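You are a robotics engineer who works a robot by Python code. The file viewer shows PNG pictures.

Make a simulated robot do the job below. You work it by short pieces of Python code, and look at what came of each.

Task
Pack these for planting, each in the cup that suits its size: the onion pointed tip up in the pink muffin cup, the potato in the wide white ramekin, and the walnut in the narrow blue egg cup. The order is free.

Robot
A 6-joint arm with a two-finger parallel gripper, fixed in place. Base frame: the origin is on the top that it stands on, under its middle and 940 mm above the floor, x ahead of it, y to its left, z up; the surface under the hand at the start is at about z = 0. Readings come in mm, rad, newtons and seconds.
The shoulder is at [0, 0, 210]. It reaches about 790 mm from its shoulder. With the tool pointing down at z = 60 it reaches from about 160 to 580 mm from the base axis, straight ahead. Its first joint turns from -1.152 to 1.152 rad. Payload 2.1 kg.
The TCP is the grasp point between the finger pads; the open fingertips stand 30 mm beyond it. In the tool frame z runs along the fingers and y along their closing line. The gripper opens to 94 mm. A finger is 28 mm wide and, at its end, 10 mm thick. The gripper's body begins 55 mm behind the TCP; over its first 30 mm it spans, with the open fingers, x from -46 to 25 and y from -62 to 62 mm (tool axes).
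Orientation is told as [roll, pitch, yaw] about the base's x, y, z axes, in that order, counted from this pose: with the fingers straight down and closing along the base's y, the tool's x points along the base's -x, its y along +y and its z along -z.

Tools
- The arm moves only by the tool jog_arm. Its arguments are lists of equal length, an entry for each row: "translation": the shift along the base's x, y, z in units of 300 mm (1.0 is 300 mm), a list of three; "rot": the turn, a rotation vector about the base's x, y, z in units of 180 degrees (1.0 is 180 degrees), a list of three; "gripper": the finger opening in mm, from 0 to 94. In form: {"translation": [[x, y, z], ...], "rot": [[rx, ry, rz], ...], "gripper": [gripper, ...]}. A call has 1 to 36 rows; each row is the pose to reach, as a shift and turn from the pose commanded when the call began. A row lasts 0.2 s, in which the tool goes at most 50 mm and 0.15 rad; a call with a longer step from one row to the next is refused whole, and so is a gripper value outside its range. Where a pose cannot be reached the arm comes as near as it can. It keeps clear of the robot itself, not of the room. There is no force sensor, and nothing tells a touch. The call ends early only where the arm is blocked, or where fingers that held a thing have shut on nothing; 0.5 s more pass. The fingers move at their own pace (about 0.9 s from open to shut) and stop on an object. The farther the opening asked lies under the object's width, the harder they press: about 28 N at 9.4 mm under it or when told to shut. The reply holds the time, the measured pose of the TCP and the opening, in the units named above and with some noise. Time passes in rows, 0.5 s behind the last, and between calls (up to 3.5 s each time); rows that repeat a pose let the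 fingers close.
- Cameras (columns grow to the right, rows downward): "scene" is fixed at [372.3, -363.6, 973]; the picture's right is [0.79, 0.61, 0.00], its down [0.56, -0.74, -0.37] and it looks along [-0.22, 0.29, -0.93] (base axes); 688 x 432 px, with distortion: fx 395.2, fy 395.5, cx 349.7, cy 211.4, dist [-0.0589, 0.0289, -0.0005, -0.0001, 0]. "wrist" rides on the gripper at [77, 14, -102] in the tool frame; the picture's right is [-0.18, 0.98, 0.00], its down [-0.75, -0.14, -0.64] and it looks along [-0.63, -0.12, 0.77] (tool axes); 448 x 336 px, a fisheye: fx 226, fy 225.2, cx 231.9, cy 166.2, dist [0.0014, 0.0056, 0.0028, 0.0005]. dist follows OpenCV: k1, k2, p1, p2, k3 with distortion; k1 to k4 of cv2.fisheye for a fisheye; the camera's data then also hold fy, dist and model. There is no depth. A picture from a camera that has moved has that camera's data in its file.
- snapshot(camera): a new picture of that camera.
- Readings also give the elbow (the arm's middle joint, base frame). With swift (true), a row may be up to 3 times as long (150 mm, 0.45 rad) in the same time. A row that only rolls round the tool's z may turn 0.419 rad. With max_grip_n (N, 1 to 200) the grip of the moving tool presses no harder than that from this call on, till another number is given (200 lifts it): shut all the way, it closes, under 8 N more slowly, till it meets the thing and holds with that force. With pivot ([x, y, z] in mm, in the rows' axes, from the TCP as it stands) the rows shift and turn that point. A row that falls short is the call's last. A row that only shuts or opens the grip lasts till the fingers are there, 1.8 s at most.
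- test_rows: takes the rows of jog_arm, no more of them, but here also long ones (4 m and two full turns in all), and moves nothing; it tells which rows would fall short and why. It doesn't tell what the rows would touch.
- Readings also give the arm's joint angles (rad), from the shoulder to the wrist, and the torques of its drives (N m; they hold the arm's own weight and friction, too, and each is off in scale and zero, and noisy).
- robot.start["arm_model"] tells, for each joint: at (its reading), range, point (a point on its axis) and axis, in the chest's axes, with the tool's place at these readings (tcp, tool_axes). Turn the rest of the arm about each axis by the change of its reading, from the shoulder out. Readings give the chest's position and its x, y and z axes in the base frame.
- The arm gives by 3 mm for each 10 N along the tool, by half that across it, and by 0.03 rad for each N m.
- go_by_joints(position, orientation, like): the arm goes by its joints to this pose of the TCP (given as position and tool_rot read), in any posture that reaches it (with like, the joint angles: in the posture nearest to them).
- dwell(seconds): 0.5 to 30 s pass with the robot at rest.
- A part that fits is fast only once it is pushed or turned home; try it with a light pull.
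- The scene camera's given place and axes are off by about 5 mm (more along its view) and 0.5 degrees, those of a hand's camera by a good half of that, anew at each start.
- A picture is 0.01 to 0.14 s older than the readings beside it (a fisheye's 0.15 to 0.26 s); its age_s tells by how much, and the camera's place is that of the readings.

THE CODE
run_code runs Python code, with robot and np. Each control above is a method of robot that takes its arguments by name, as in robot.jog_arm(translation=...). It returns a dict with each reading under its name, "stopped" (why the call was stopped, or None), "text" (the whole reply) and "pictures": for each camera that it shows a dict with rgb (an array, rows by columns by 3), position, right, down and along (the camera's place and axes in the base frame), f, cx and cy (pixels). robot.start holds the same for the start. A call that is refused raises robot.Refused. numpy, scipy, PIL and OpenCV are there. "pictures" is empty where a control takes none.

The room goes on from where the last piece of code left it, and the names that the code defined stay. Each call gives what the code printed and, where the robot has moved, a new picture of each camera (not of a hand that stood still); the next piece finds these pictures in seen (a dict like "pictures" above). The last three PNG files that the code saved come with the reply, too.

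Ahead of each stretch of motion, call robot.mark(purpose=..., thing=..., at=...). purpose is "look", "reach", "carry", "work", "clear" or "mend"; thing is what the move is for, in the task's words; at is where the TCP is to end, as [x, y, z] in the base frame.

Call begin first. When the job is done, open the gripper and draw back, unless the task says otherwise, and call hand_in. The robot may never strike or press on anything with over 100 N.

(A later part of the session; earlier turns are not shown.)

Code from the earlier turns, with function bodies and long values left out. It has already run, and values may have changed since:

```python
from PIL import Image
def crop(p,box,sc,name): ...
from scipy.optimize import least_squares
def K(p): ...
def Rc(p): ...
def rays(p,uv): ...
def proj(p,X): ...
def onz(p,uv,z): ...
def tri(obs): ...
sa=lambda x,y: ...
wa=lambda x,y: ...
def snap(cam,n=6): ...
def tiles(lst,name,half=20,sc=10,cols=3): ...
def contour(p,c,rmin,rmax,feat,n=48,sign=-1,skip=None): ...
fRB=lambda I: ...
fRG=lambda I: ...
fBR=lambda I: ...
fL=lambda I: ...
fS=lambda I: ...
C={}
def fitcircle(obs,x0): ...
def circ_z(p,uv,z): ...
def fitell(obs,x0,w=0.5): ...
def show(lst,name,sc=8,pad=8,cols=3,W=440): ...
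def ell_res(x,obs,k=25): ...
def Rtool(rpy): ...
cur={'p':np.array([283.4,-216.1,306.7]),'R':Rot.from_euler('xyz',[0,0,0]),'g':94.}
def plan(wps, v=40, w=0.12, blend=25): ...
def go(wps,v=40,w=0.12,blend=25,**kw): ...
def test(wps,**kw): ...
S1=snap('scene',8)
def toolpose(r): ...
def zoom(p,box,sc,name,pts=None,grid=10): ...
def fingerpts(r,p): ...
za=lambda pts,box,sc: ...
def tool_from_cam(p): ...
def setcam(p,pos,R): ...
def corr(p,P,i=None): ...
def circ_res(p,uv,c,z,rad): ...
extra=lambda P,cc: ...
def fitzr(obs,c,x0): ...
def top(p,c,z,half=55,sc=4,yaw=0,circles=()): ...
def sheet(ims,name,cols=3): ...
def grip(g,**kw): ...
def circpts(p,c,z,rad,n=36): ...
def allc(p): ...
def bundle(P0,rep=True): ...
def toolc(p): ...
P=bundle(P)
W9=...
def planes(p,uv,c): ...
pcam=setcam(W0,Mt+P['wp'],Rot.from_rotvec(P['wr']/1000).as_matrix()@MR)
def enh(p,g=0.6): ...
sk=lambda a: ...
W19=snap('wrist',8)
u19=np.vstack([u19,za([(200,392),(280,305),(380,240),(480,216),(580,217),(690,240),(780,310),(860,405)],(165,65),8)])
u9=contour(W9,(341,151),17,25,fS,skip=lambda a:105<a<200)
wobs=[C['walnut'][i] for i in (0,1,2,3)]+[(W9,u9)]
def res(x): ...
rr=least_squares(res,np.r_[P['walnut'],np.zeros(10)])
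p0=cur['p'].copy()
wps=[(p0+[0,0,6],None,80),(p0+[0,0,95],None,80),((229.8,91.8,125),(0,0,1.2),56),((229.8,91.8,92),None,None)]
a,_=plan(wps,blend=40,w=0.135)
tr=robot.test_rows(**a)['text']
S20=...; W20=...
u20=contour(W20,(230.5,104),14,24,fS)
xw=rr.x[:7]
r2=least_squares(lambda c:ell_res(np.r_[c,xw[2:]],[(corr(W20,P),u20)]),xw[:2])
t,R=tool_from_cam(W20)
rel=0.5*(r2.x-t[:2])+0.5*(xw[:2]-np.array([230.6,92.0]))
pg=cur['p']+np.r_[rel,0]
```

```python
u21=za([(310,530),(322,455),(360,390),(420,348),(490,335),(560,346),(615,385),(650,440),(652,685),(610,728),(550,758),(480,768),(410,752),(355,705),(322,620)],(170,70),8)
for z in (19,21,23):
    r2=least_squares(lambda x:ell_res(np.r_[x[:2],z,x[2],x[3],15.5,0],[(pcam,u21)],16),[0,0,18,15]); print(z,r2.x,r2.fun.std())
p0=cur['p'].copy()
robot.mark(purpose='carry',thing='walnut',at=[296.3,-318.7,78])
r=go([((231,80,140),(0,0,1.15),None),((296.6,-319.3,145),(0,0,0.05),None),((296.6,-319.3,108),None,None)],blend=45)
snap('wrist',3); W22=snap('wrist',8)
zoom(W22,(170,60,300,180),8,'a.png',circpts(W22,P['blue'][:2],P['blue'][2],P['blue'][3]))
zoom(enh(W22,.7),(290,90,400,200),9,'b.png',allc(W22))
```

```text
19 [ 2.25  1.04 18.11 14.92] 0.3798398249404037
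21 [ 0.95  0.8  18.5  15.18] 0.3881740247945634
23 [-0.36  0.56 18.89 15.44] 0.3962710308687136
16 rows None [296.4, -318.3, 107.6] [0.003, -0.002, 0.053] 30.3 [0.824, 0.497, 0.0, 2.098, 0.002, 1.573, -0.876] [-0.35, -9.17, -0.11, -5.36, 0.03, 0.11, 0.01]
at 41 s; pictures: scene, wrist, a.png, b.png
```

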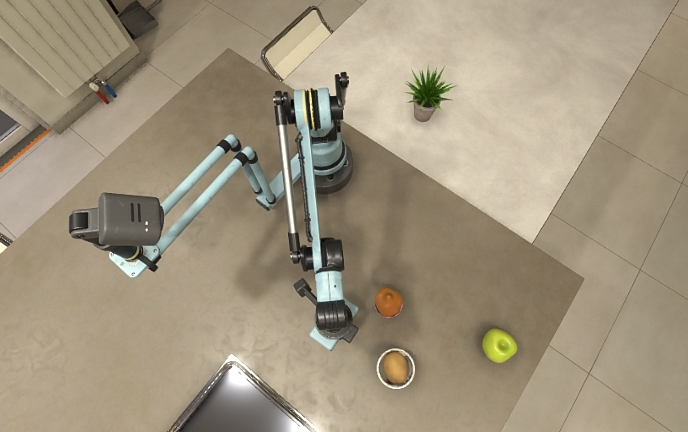

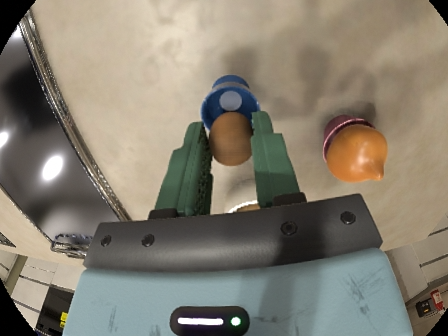

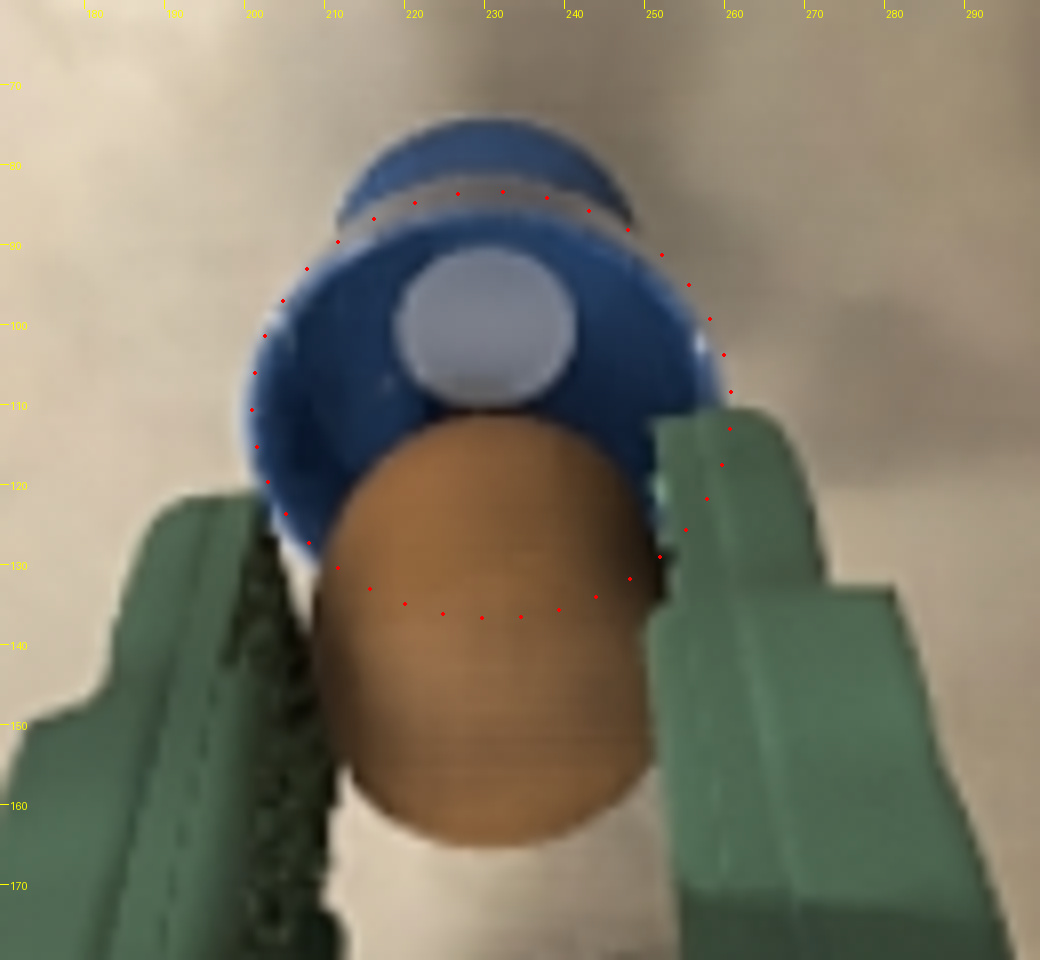

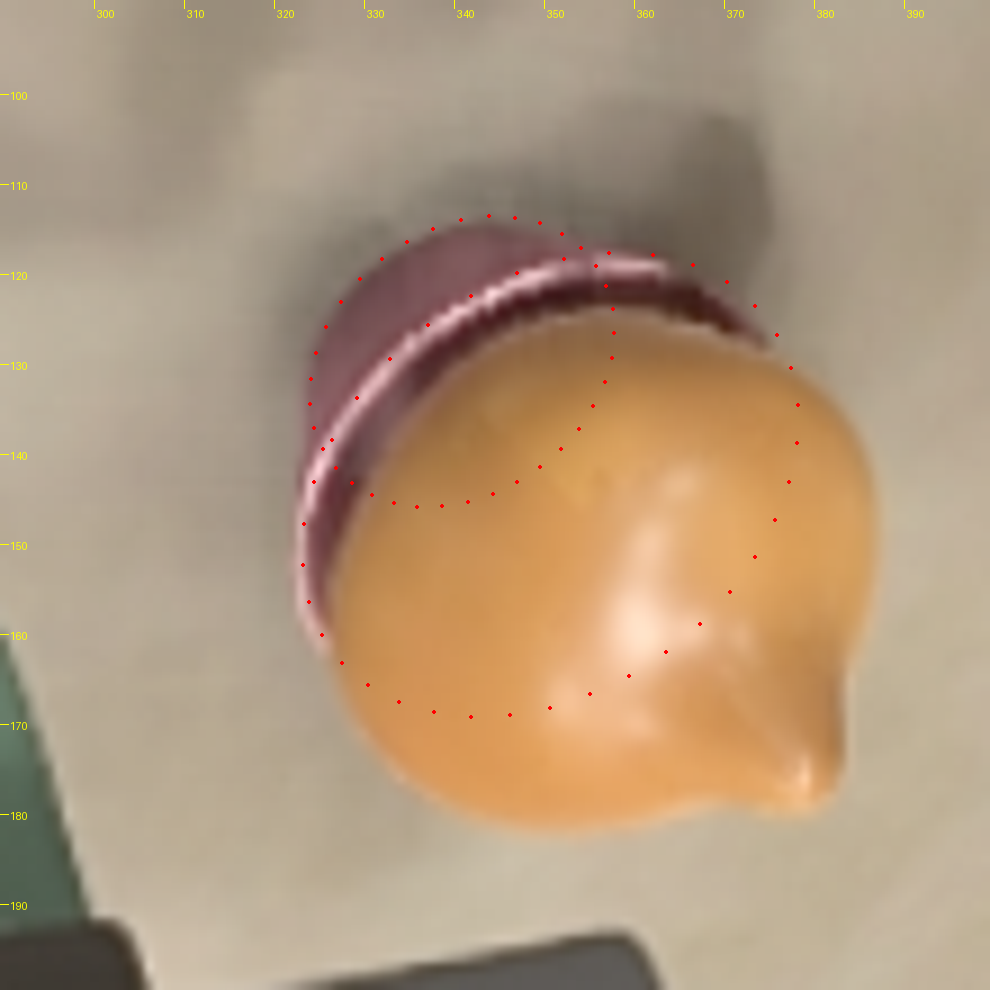

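```python
ub=za([(318,572),(275,530),(248,470),(242,410),(255,340),(295,282),(360,236),(425,216),(490,211),(560,220),(620,244),(680,290),(715,345),(727,395)],(170,60),8)
ubf=contour(W22,(230,100),7,13,fL)
for z in (61,63,65): print(z,circ_z(pcam,ub,z),circ_z(pcam,ubf,z+25))
print('onion tip',tri([(corr(S20,P),(388.5,295.3)),(corr(W22,P),(379.3,177))]))
cz=circ_z(pcam,ub,63.5); t,R=tool_from_cam(W22)
d=R@np.r_[cz[:2]-[0.9,0.5],0]; print(d)
tg=cur['p']+[d[0],d[1],-30.0]
if np.linalg.norm(d)<5:
    robot.mark(purpose='carry',thing='walnut',at=tg.round(1).tolist())
    r=go([(tg+[0,0,12],None,None),(tg,None,None)],v=18)
    snap('wrist',3); W23=snap('wrist',10)
    zoom(W23,(170,60,300,180),8,'a.png',circpts(W23,P['blue'][:2],P['blue'][2],P['blue'][3]))
    zoom(enh(W23,.7),(300,105,410,215),9,'b.png')
```

```text
61 [-0.47 -0.56 24.25] [ 0.48 -0.43  9.89]
63 [-1.44 -0.76 24.55] [-0.35 -0.6  10.  ]
65 [-2.41 -0.95 24.85] [-1.18 -0.76 10.1 ]
onion tip (array([ 346.4, -194.5,   87.2]), [array([-0. ,  0.6]), array([ 1.4, -0.6])])
[ 2.65 -1.16  0.01]
5 rows None [298.4, -320.9, 79.8] [0.003, -0.004, 0.056] 30.3 [0.822, 0.567, 0.0, 2.192, 0.005, 1.571, -0.876] [0.36, -9.39, -0.09, -5.16, -0.03, -0.04, -0.05]
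at 42 s; pictures: scene, wrist, a.png, b.png
```

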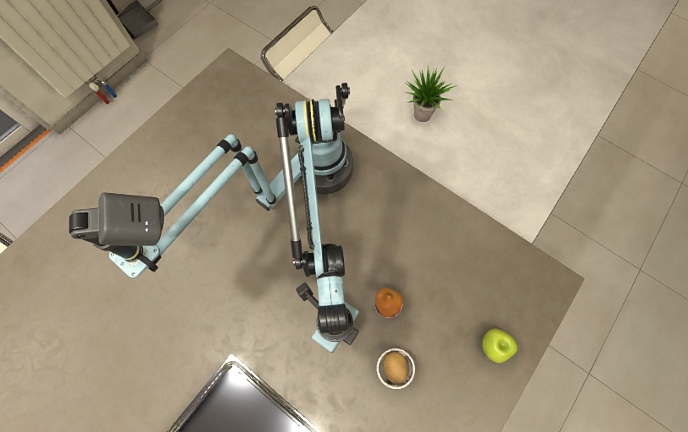

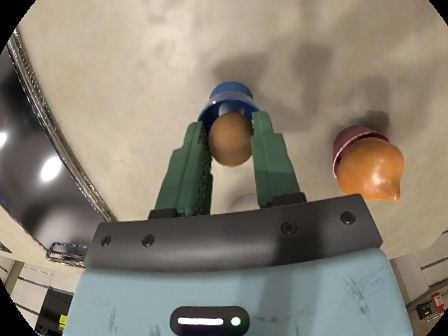

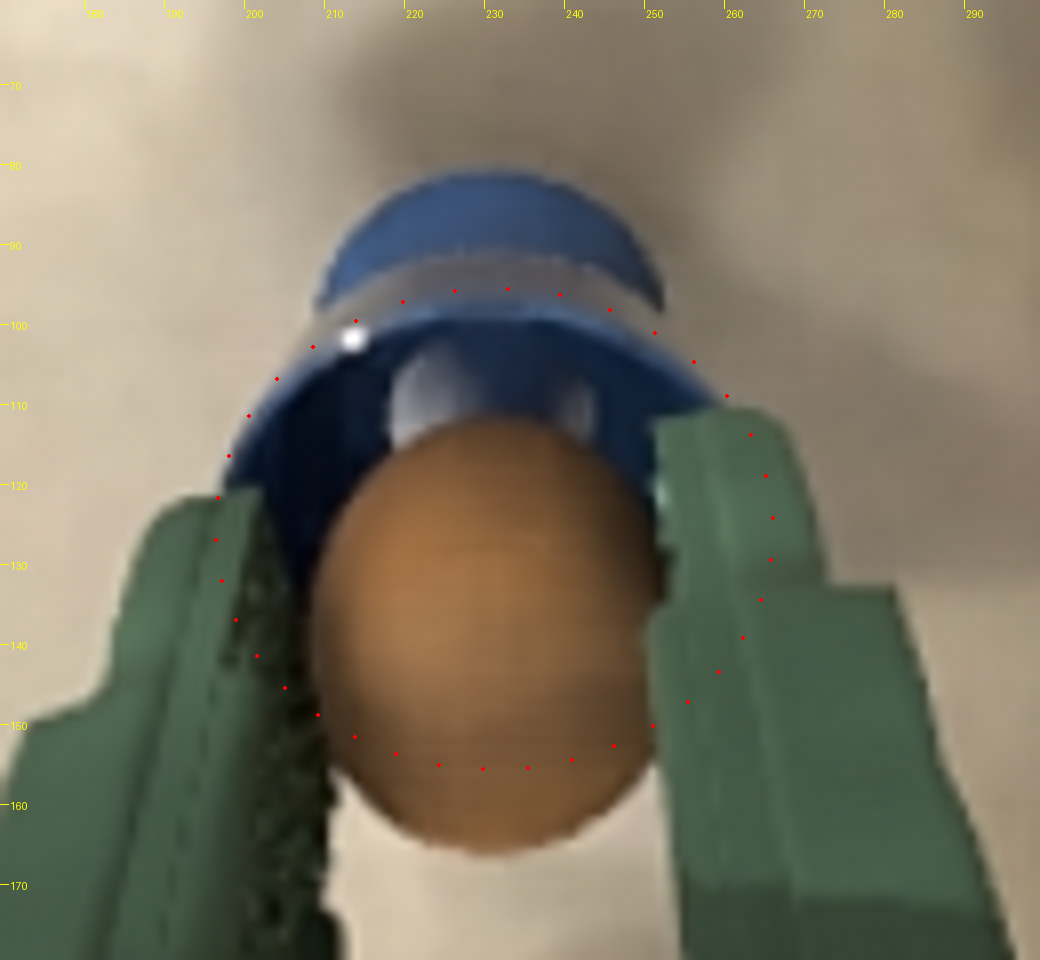

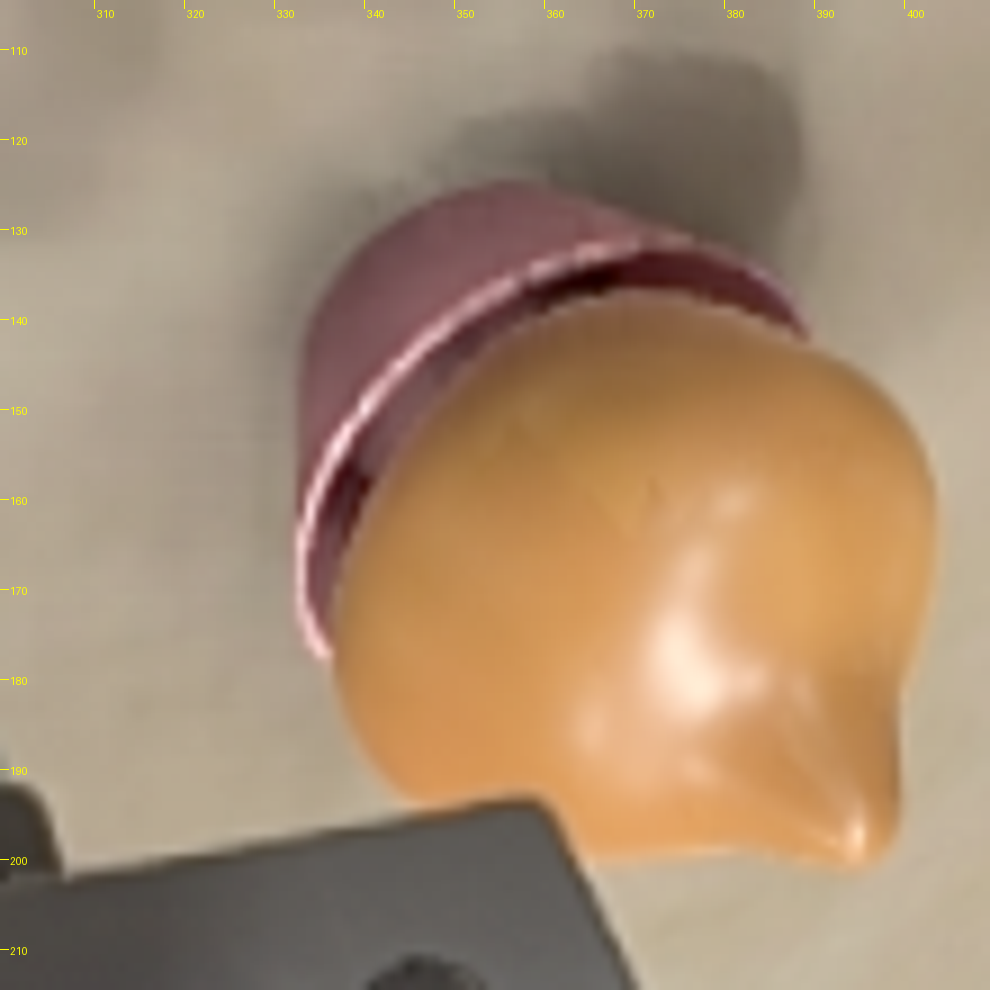

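```python
ub=za([(222,480),(238,435),(270,390),(315,352),(380,320),(440,304),(500,300),(570,309),(630,330),(685,364),(725,402)],(170,60),8)
for z in (32,34,36): print(z,circ_z(pcam,ub,z))
robot.mark(purpose='clear',thing='walnut',at=cur['p'].round(1).tolist())
r=grip(38)
snap('wrist',6); W24=snap('wrist',10)
zoom(W24,(170,60,300,180),8,'a.png')
zoom(enh(W24,.7),(300,105,410,215),9,'b.png')
```

```text
32 [ 1.47  0.64 24.28]
34 [ 0.32  0.43 24.64]
36 [-0.84  0.21 25.01]
grip None [298.6, -319.9, 78.3] [0.003, -0.004, 0.056] 38.2 [-0.13, -9.38, -0.22, -5.52, -0.04, 0.08, 0.0]
at 43 s; pictures: scene, wrist, a.png, b.png
```

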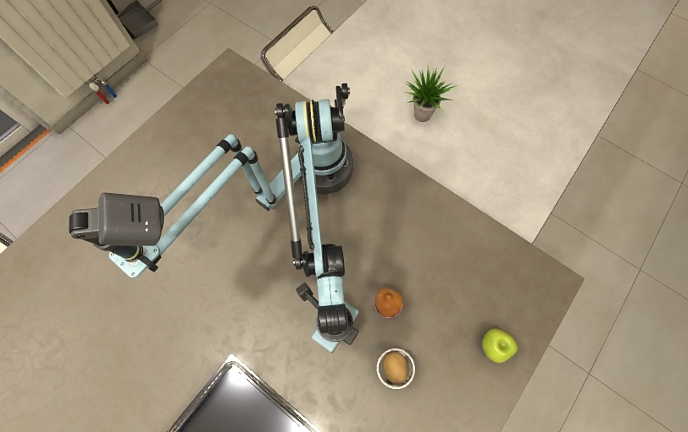

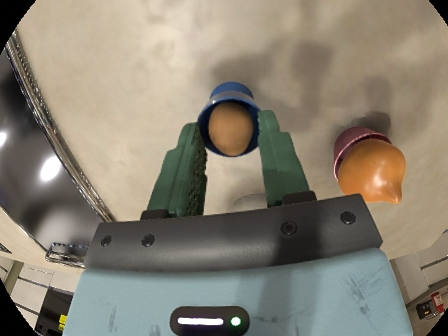

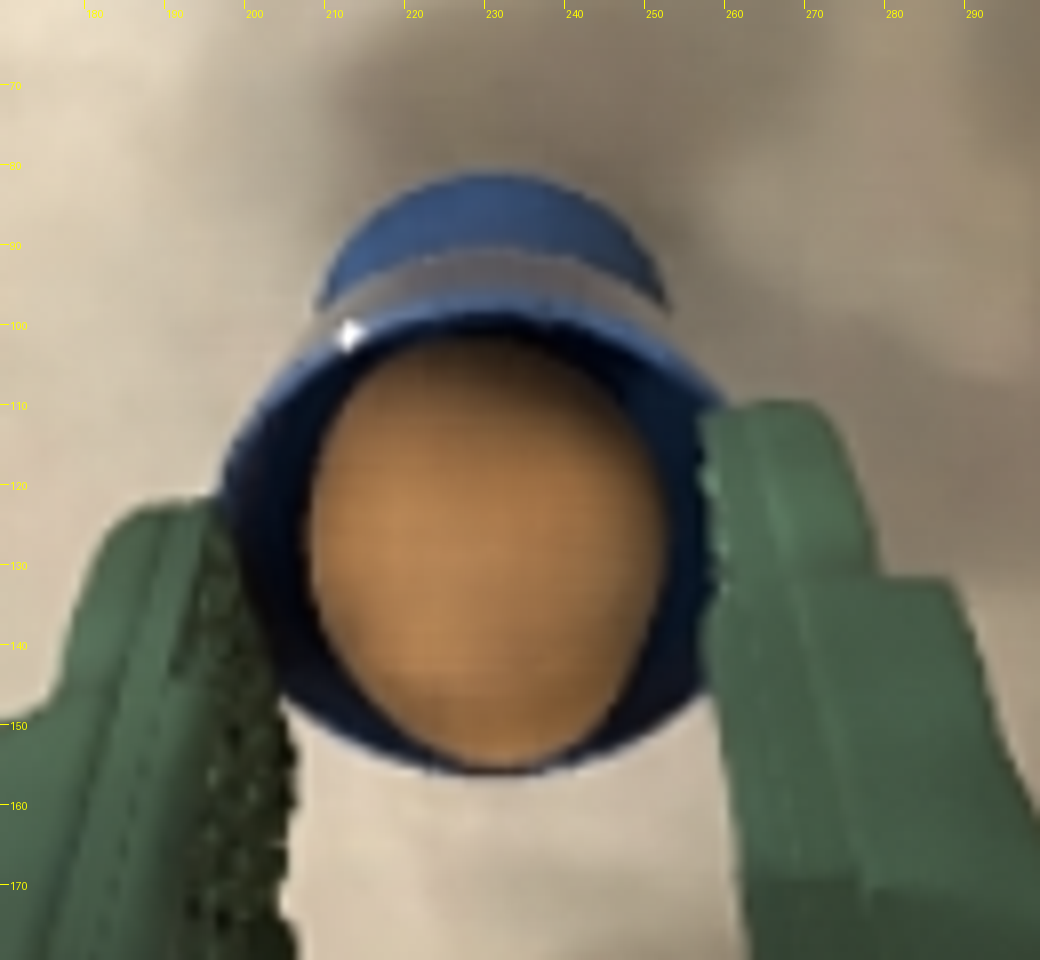

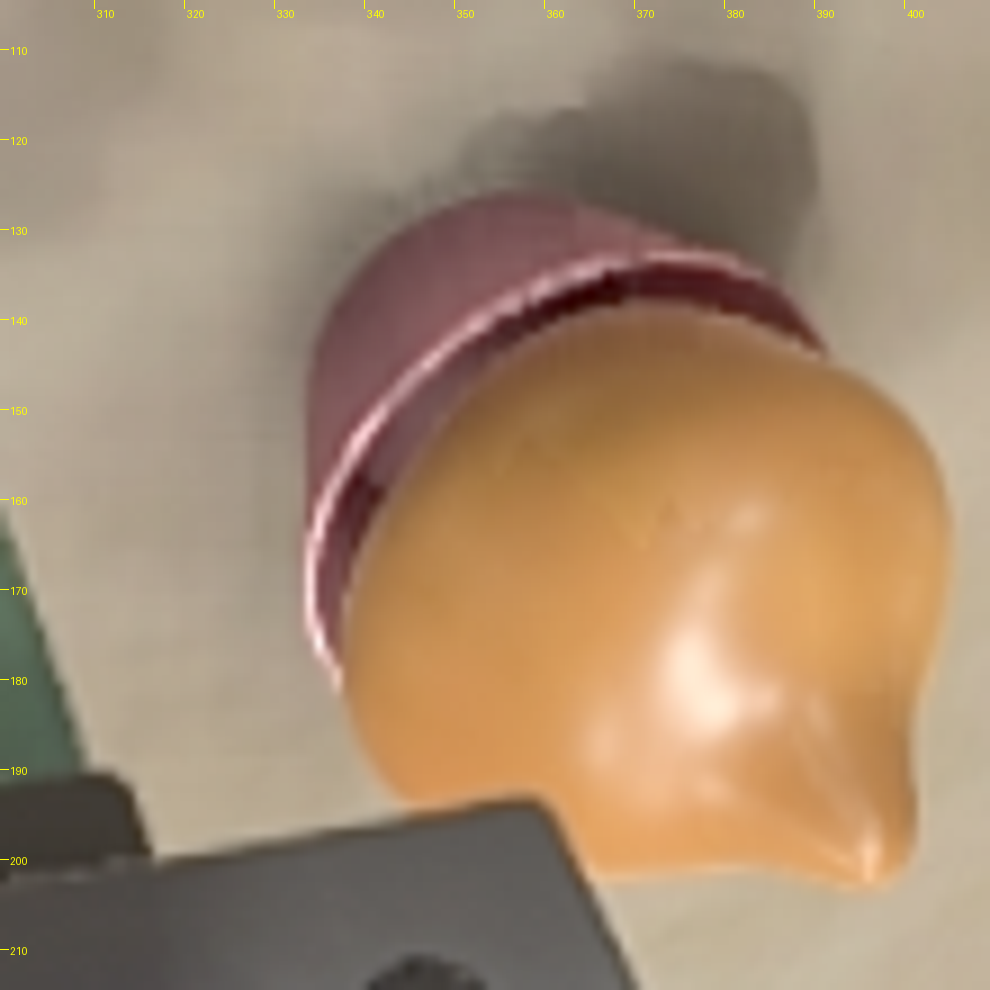

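```python
u24=za([(310,540),(318,460),(348,392),(405,348),(480,332),(550,346),(610,395),(652,465),(667,540),(655,620),(622,700),(570,752),(500,768),(430,748),(370,698),(325,625)],(170,60),8)
for z in (21,24,27,30):
    r2=least_squares(lambda x:ell_res(np.r_[x[:2],z,x[2],x[3],15.5,0],[(pcam,u24)],16),[0,0,18,15]); print(z,r2.x,r2.fun.std())
ub=za([(218,485),(235,435),(268,388),(315,348),(380,316),(440,298),(500,294),(570,303),(630,325),(685,360),(725,398),(290,713),(360,752),(430,772),(500,777),(570,768),(640,740),(705,695)],(170,60),8)
for z in (31,33,35): print(z,circ_z(pcam,ub,z))
# onion: cup rim, body and tip from scene, W22, W24, W19
us=contour(S20,(387.8,301),10,17,lambda I:I[...,1]-I[...,2])
u22=za([(332,600),(350,525),(395,440),(460,365),(540,320),(620,308),(700,324),(780,358),(845,415),(876,490),(876,560),(640,820),(560,831),(480,818),(410,780),(360,720),(336,660)],(290,90),9)
uo24=za([(345,620),(365,545),(410,468),(475,385),(555,325),(640,305),(720,316),(810,352),(890,395),(940,465),(951,540),(940,615),(400,780),(362,730),(346,675)],(300,105),9)
rim22=za([(325,655),(301,600),(297,540),(315,460),(365,385),(440,316),(520,270),(600,253),(670,260),(735,295),(770,340)],(290,90),9)
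rim24=za([(340,695),(310,640),(304,575),(325,500),(380,410),(460,332),(550,277),(640,251),(720,255),(785,290),(825,345)],(300,105),9)
c22=circ_z(corr(W22,P),rim22,30); c24=circ_z(corr(W24,P),rim24,30); print('rim',c22,c24)
rs=za([(511,265),(518,310),(545,355),(585,380),(630,386),(675,375),(715,345),(740,300),(744,272)],(310,270),8); cS=circ_z(corr(S20,P),rs,30); print(cS)
def sh(p,c):
    q=corr(p,P); q['position']=q['position']+np.r_[cS[:2]-c[:2],0]; return q
obs=[(corr(S20,P),us),(sh(W22,c22),u22),(sh(W24,c24),uo24)]
r2=least_squares(lambda x:ell_res(np.r_[x[:3],x[3],x[3],x[4],0],obs),[352,-197,48,31,22]); print('onion',r2.x,r2.fun.std())
print('tip',tri([(obs[0][0],(388.5,295.3)),(obs[1][0],(380,177.5)),(obs[2][0],(397.5,200))]))
```

```text
21 [ 8.97  1.74 17.79 13.79] 0.21684496306849452
24 [ 7.22  1.4  18.33 14.14] 0.2233015560997055
27 [ 5.47  1.06 18.88 14.48] 0.22998765439927102
30 [ 3.72  0.73 19.42 14.83] 0.23676055367422333
31 [ 2.78  0.72 23.86]
33 [ 1.64  0.5  24.22]
35 [ 0.5   0.28 24.58]
rim [ 353.51 -198.41   33.37] [ 355.56 -197.95   33.68]
[ 353.1  -197.93   34.56]
onion [ 351.69 -197.9    46.15   31.73   26.63] 1.186794134506553
tip (array([ 346.3, -194.1,   87.3]), [array([0. , 0.5]), array([ 0.6, -0.8]), array([0.4, 0.3])])
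at 43 s; pictures: none, as the robot has not moved
```

```python
p0=cur['p'].copy()
robot.mark(purpose='clear',thing='walnut',at=[240,-245,215])
r=go([(p0+[0,0,6],None,50),(p0+[0,0,85],None,70),((240,-245,215),None,94)],blend=40)
snap('wrist',3); W25=snap('wrist',10); S25=snap('scene',10)
zoom(S25,(310,270,430,400),8,'a.png'); zoom(enh(W25,.8),(150,70,330,220),7,'b.png')
```

```text
8 rows None [238.2, -244.7, 215.3] [0.0, -0.004, 0.055] 92.8 [0.801, -0.019, 0.0, 1.768, 0.003, 1.567, -0.855] [0.49, -5.33, -0.09, -6.29, 0.06, 0.1, -0.08]
at 45 s; pictures: scene, wrist, a.png, b.png
```

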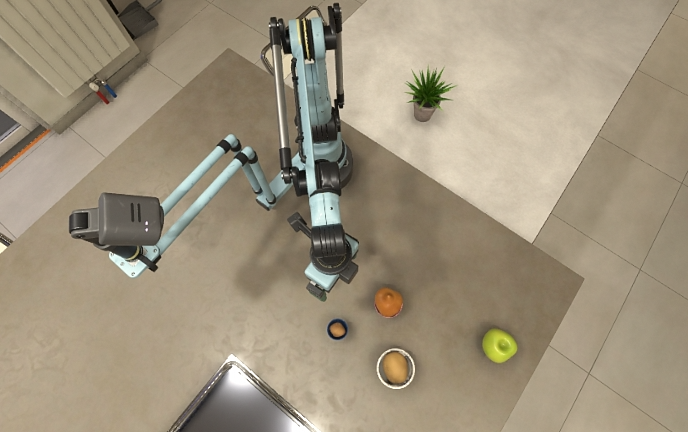

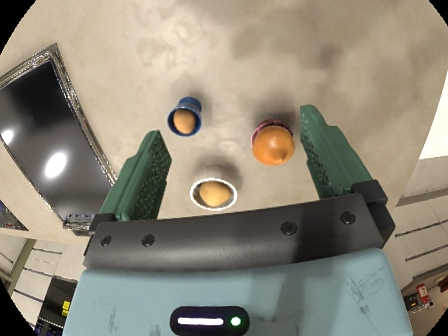

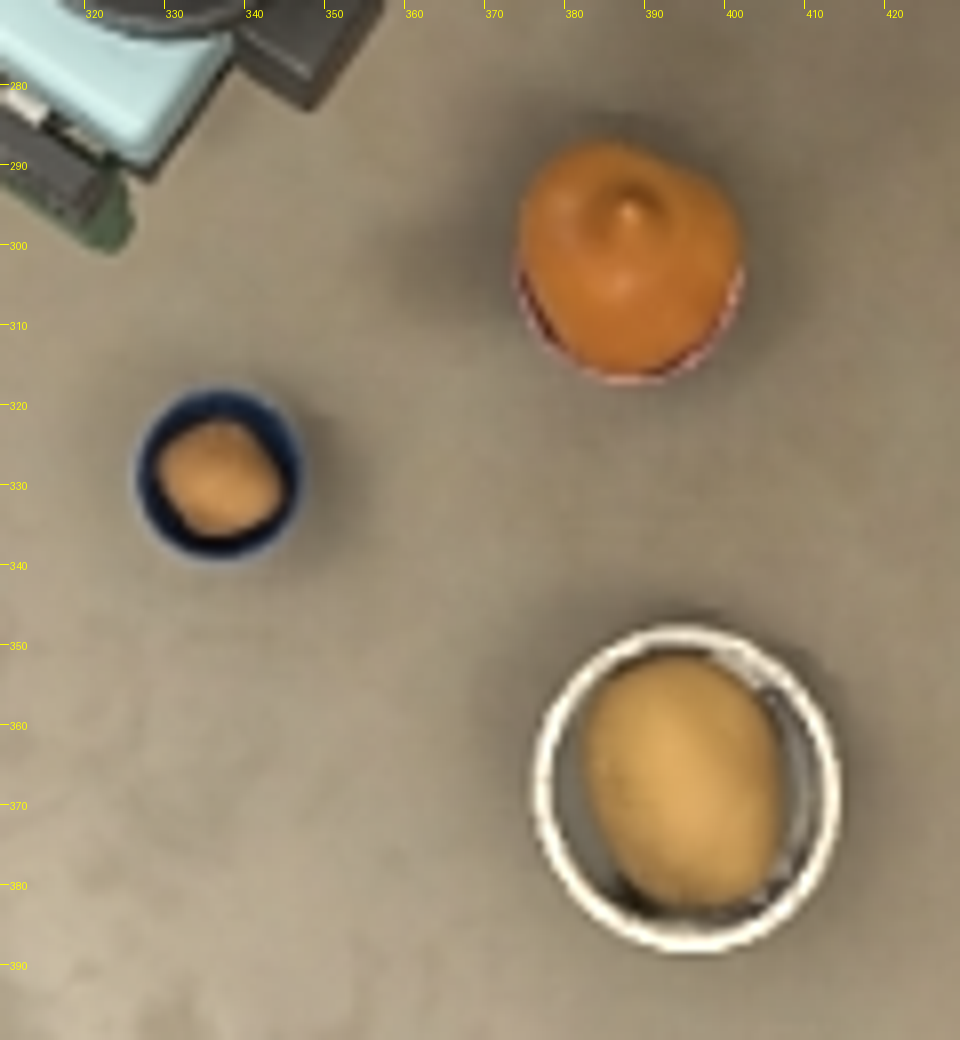

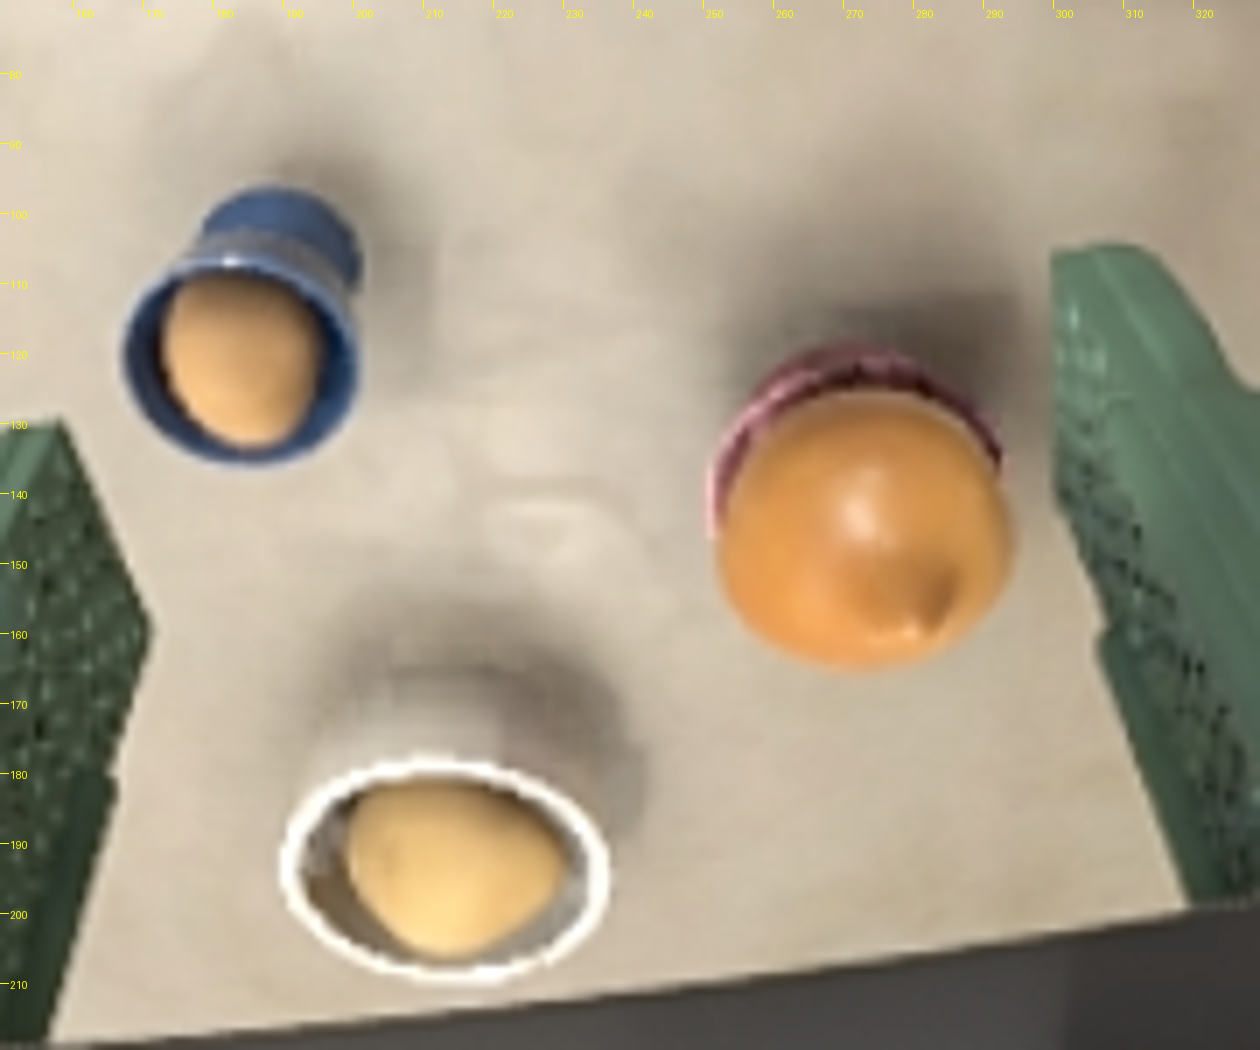

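```python
bS=contour(S25,(337,329),8,14,fBR); bW=contour(W25,(184,120.7),12.5,19,fBR,skip=lambda a:225<a<335)
cS_=circ_z(corr(S25,P),bS,45.3); cW_=circ_z(corr(W25,P),bW,45.3); print('egg cup',cS_,cW_)
q=corr(W25,P); q['position']=q['position']+np.r_[cS_[:2]-cW_[:2],0]; qs=corr(S25,P)
def centre(obs,x0):
    r=least_squares(lambda x:np.r_[ell_res(x,obs,x0[4]),.5*(x[5]-x0[5])],x0); return r.x
print('walnut',centre([(qs,contour(S25,(337,329),4,9.5,fRB)),(q,contour(W25,(184,120.7),8,14.5,fRB))],[296,-319,45,18,16,16,0]))
print('potato',centre([(qs,contour(S25,(395,367),9,18,fRB)),(q,contour(W25,(214,193),9,18,fRB,skip=lambda a:225<a<315))],[451,-307,30,35,26,23,-.7]),'ramekin',circ_z(qs,contour(S25,(395.4,368),17,24,fL),41))
print('onion',centre([(qs,us),(q,contour(W25,(273,145),17,24,lambda I:I[...,1]-I[...,2]))],[352,-198,46,32,31,24,0]),'tip',tri([(qs,(388.5,295.3)),(q,(282.5,159.5))]))
D=np.abs(S25['rgb'].astype(float)-S1['rgb']*(S25['rgb'].mean()/S1['rgb'].mean())).max(2)
Image.fromarray(np.clip(D*3,0,255).astype(np.uint8)).resize((1376,864)).save('a.png')
print('onion drift px',(contour(S25,(387.8,301),10,17,lambda I:I[...,1]-I[...,2]).mean(0)-us.mean(0)))
```

```text
egg cup [ 295.91 -318.73   24.72] [ 295.28 -316.83   24.24]
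walnut [ 296.07 -318.87   40.82   17.55   14.83   18.25    0.19]
potato [ 448.99 -304.53   35.89   32.3    27.33   15.9    -0.49] ramekin [ 450.25 -306.09   42.41]
onion [ 351.71 -198.33   47.24   32.22   30.3    23.72   -0.18] tip (array([ 345.7, -192.6,   87.8]), [array([ 0.2, -0.3]), array([-0.5, -0. ])])
onion drift px [-0.01 -0.  ]
at 45 s; pictures: a.png
```

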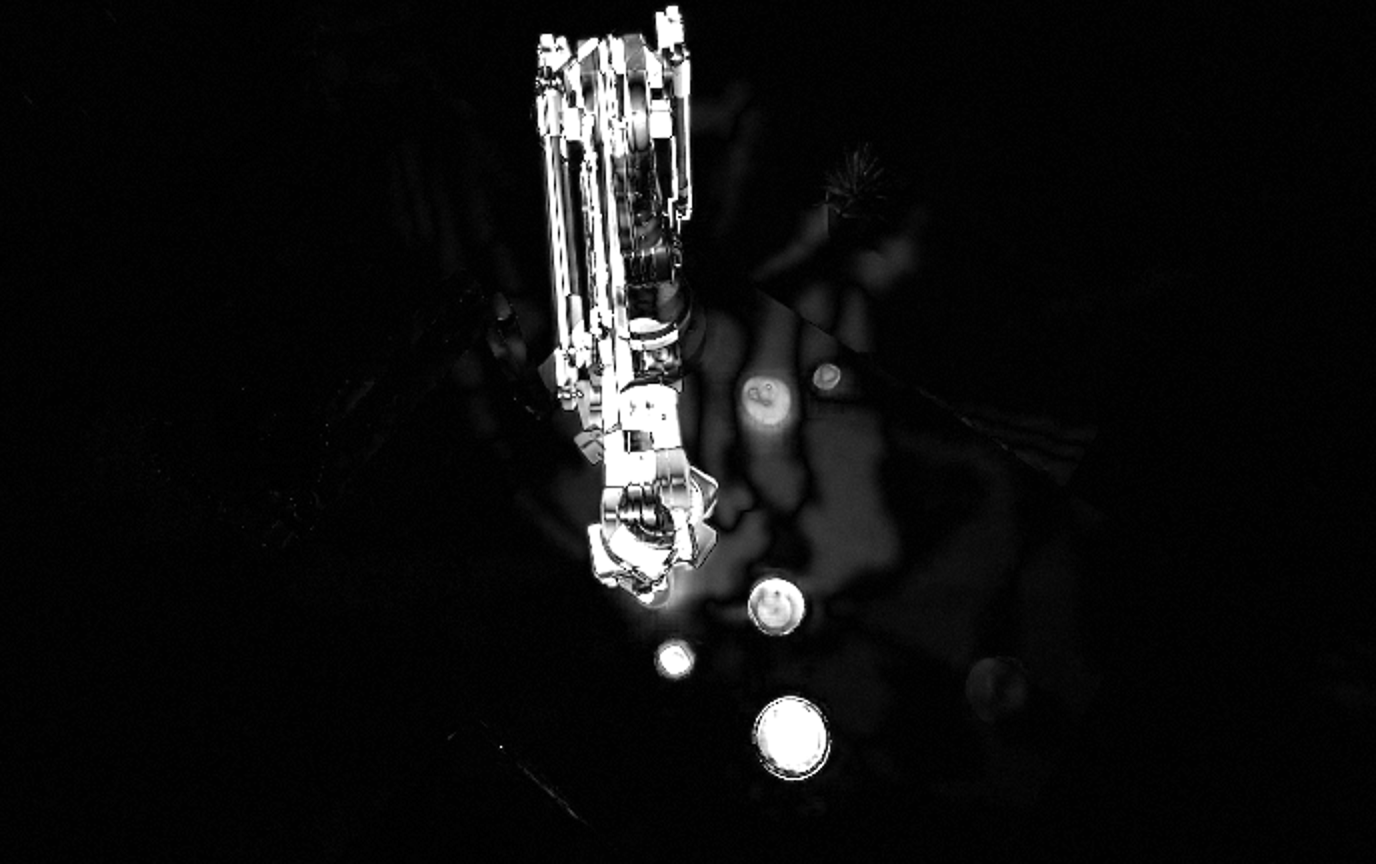

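Request:
hand_in()

```text
Handed in.
```

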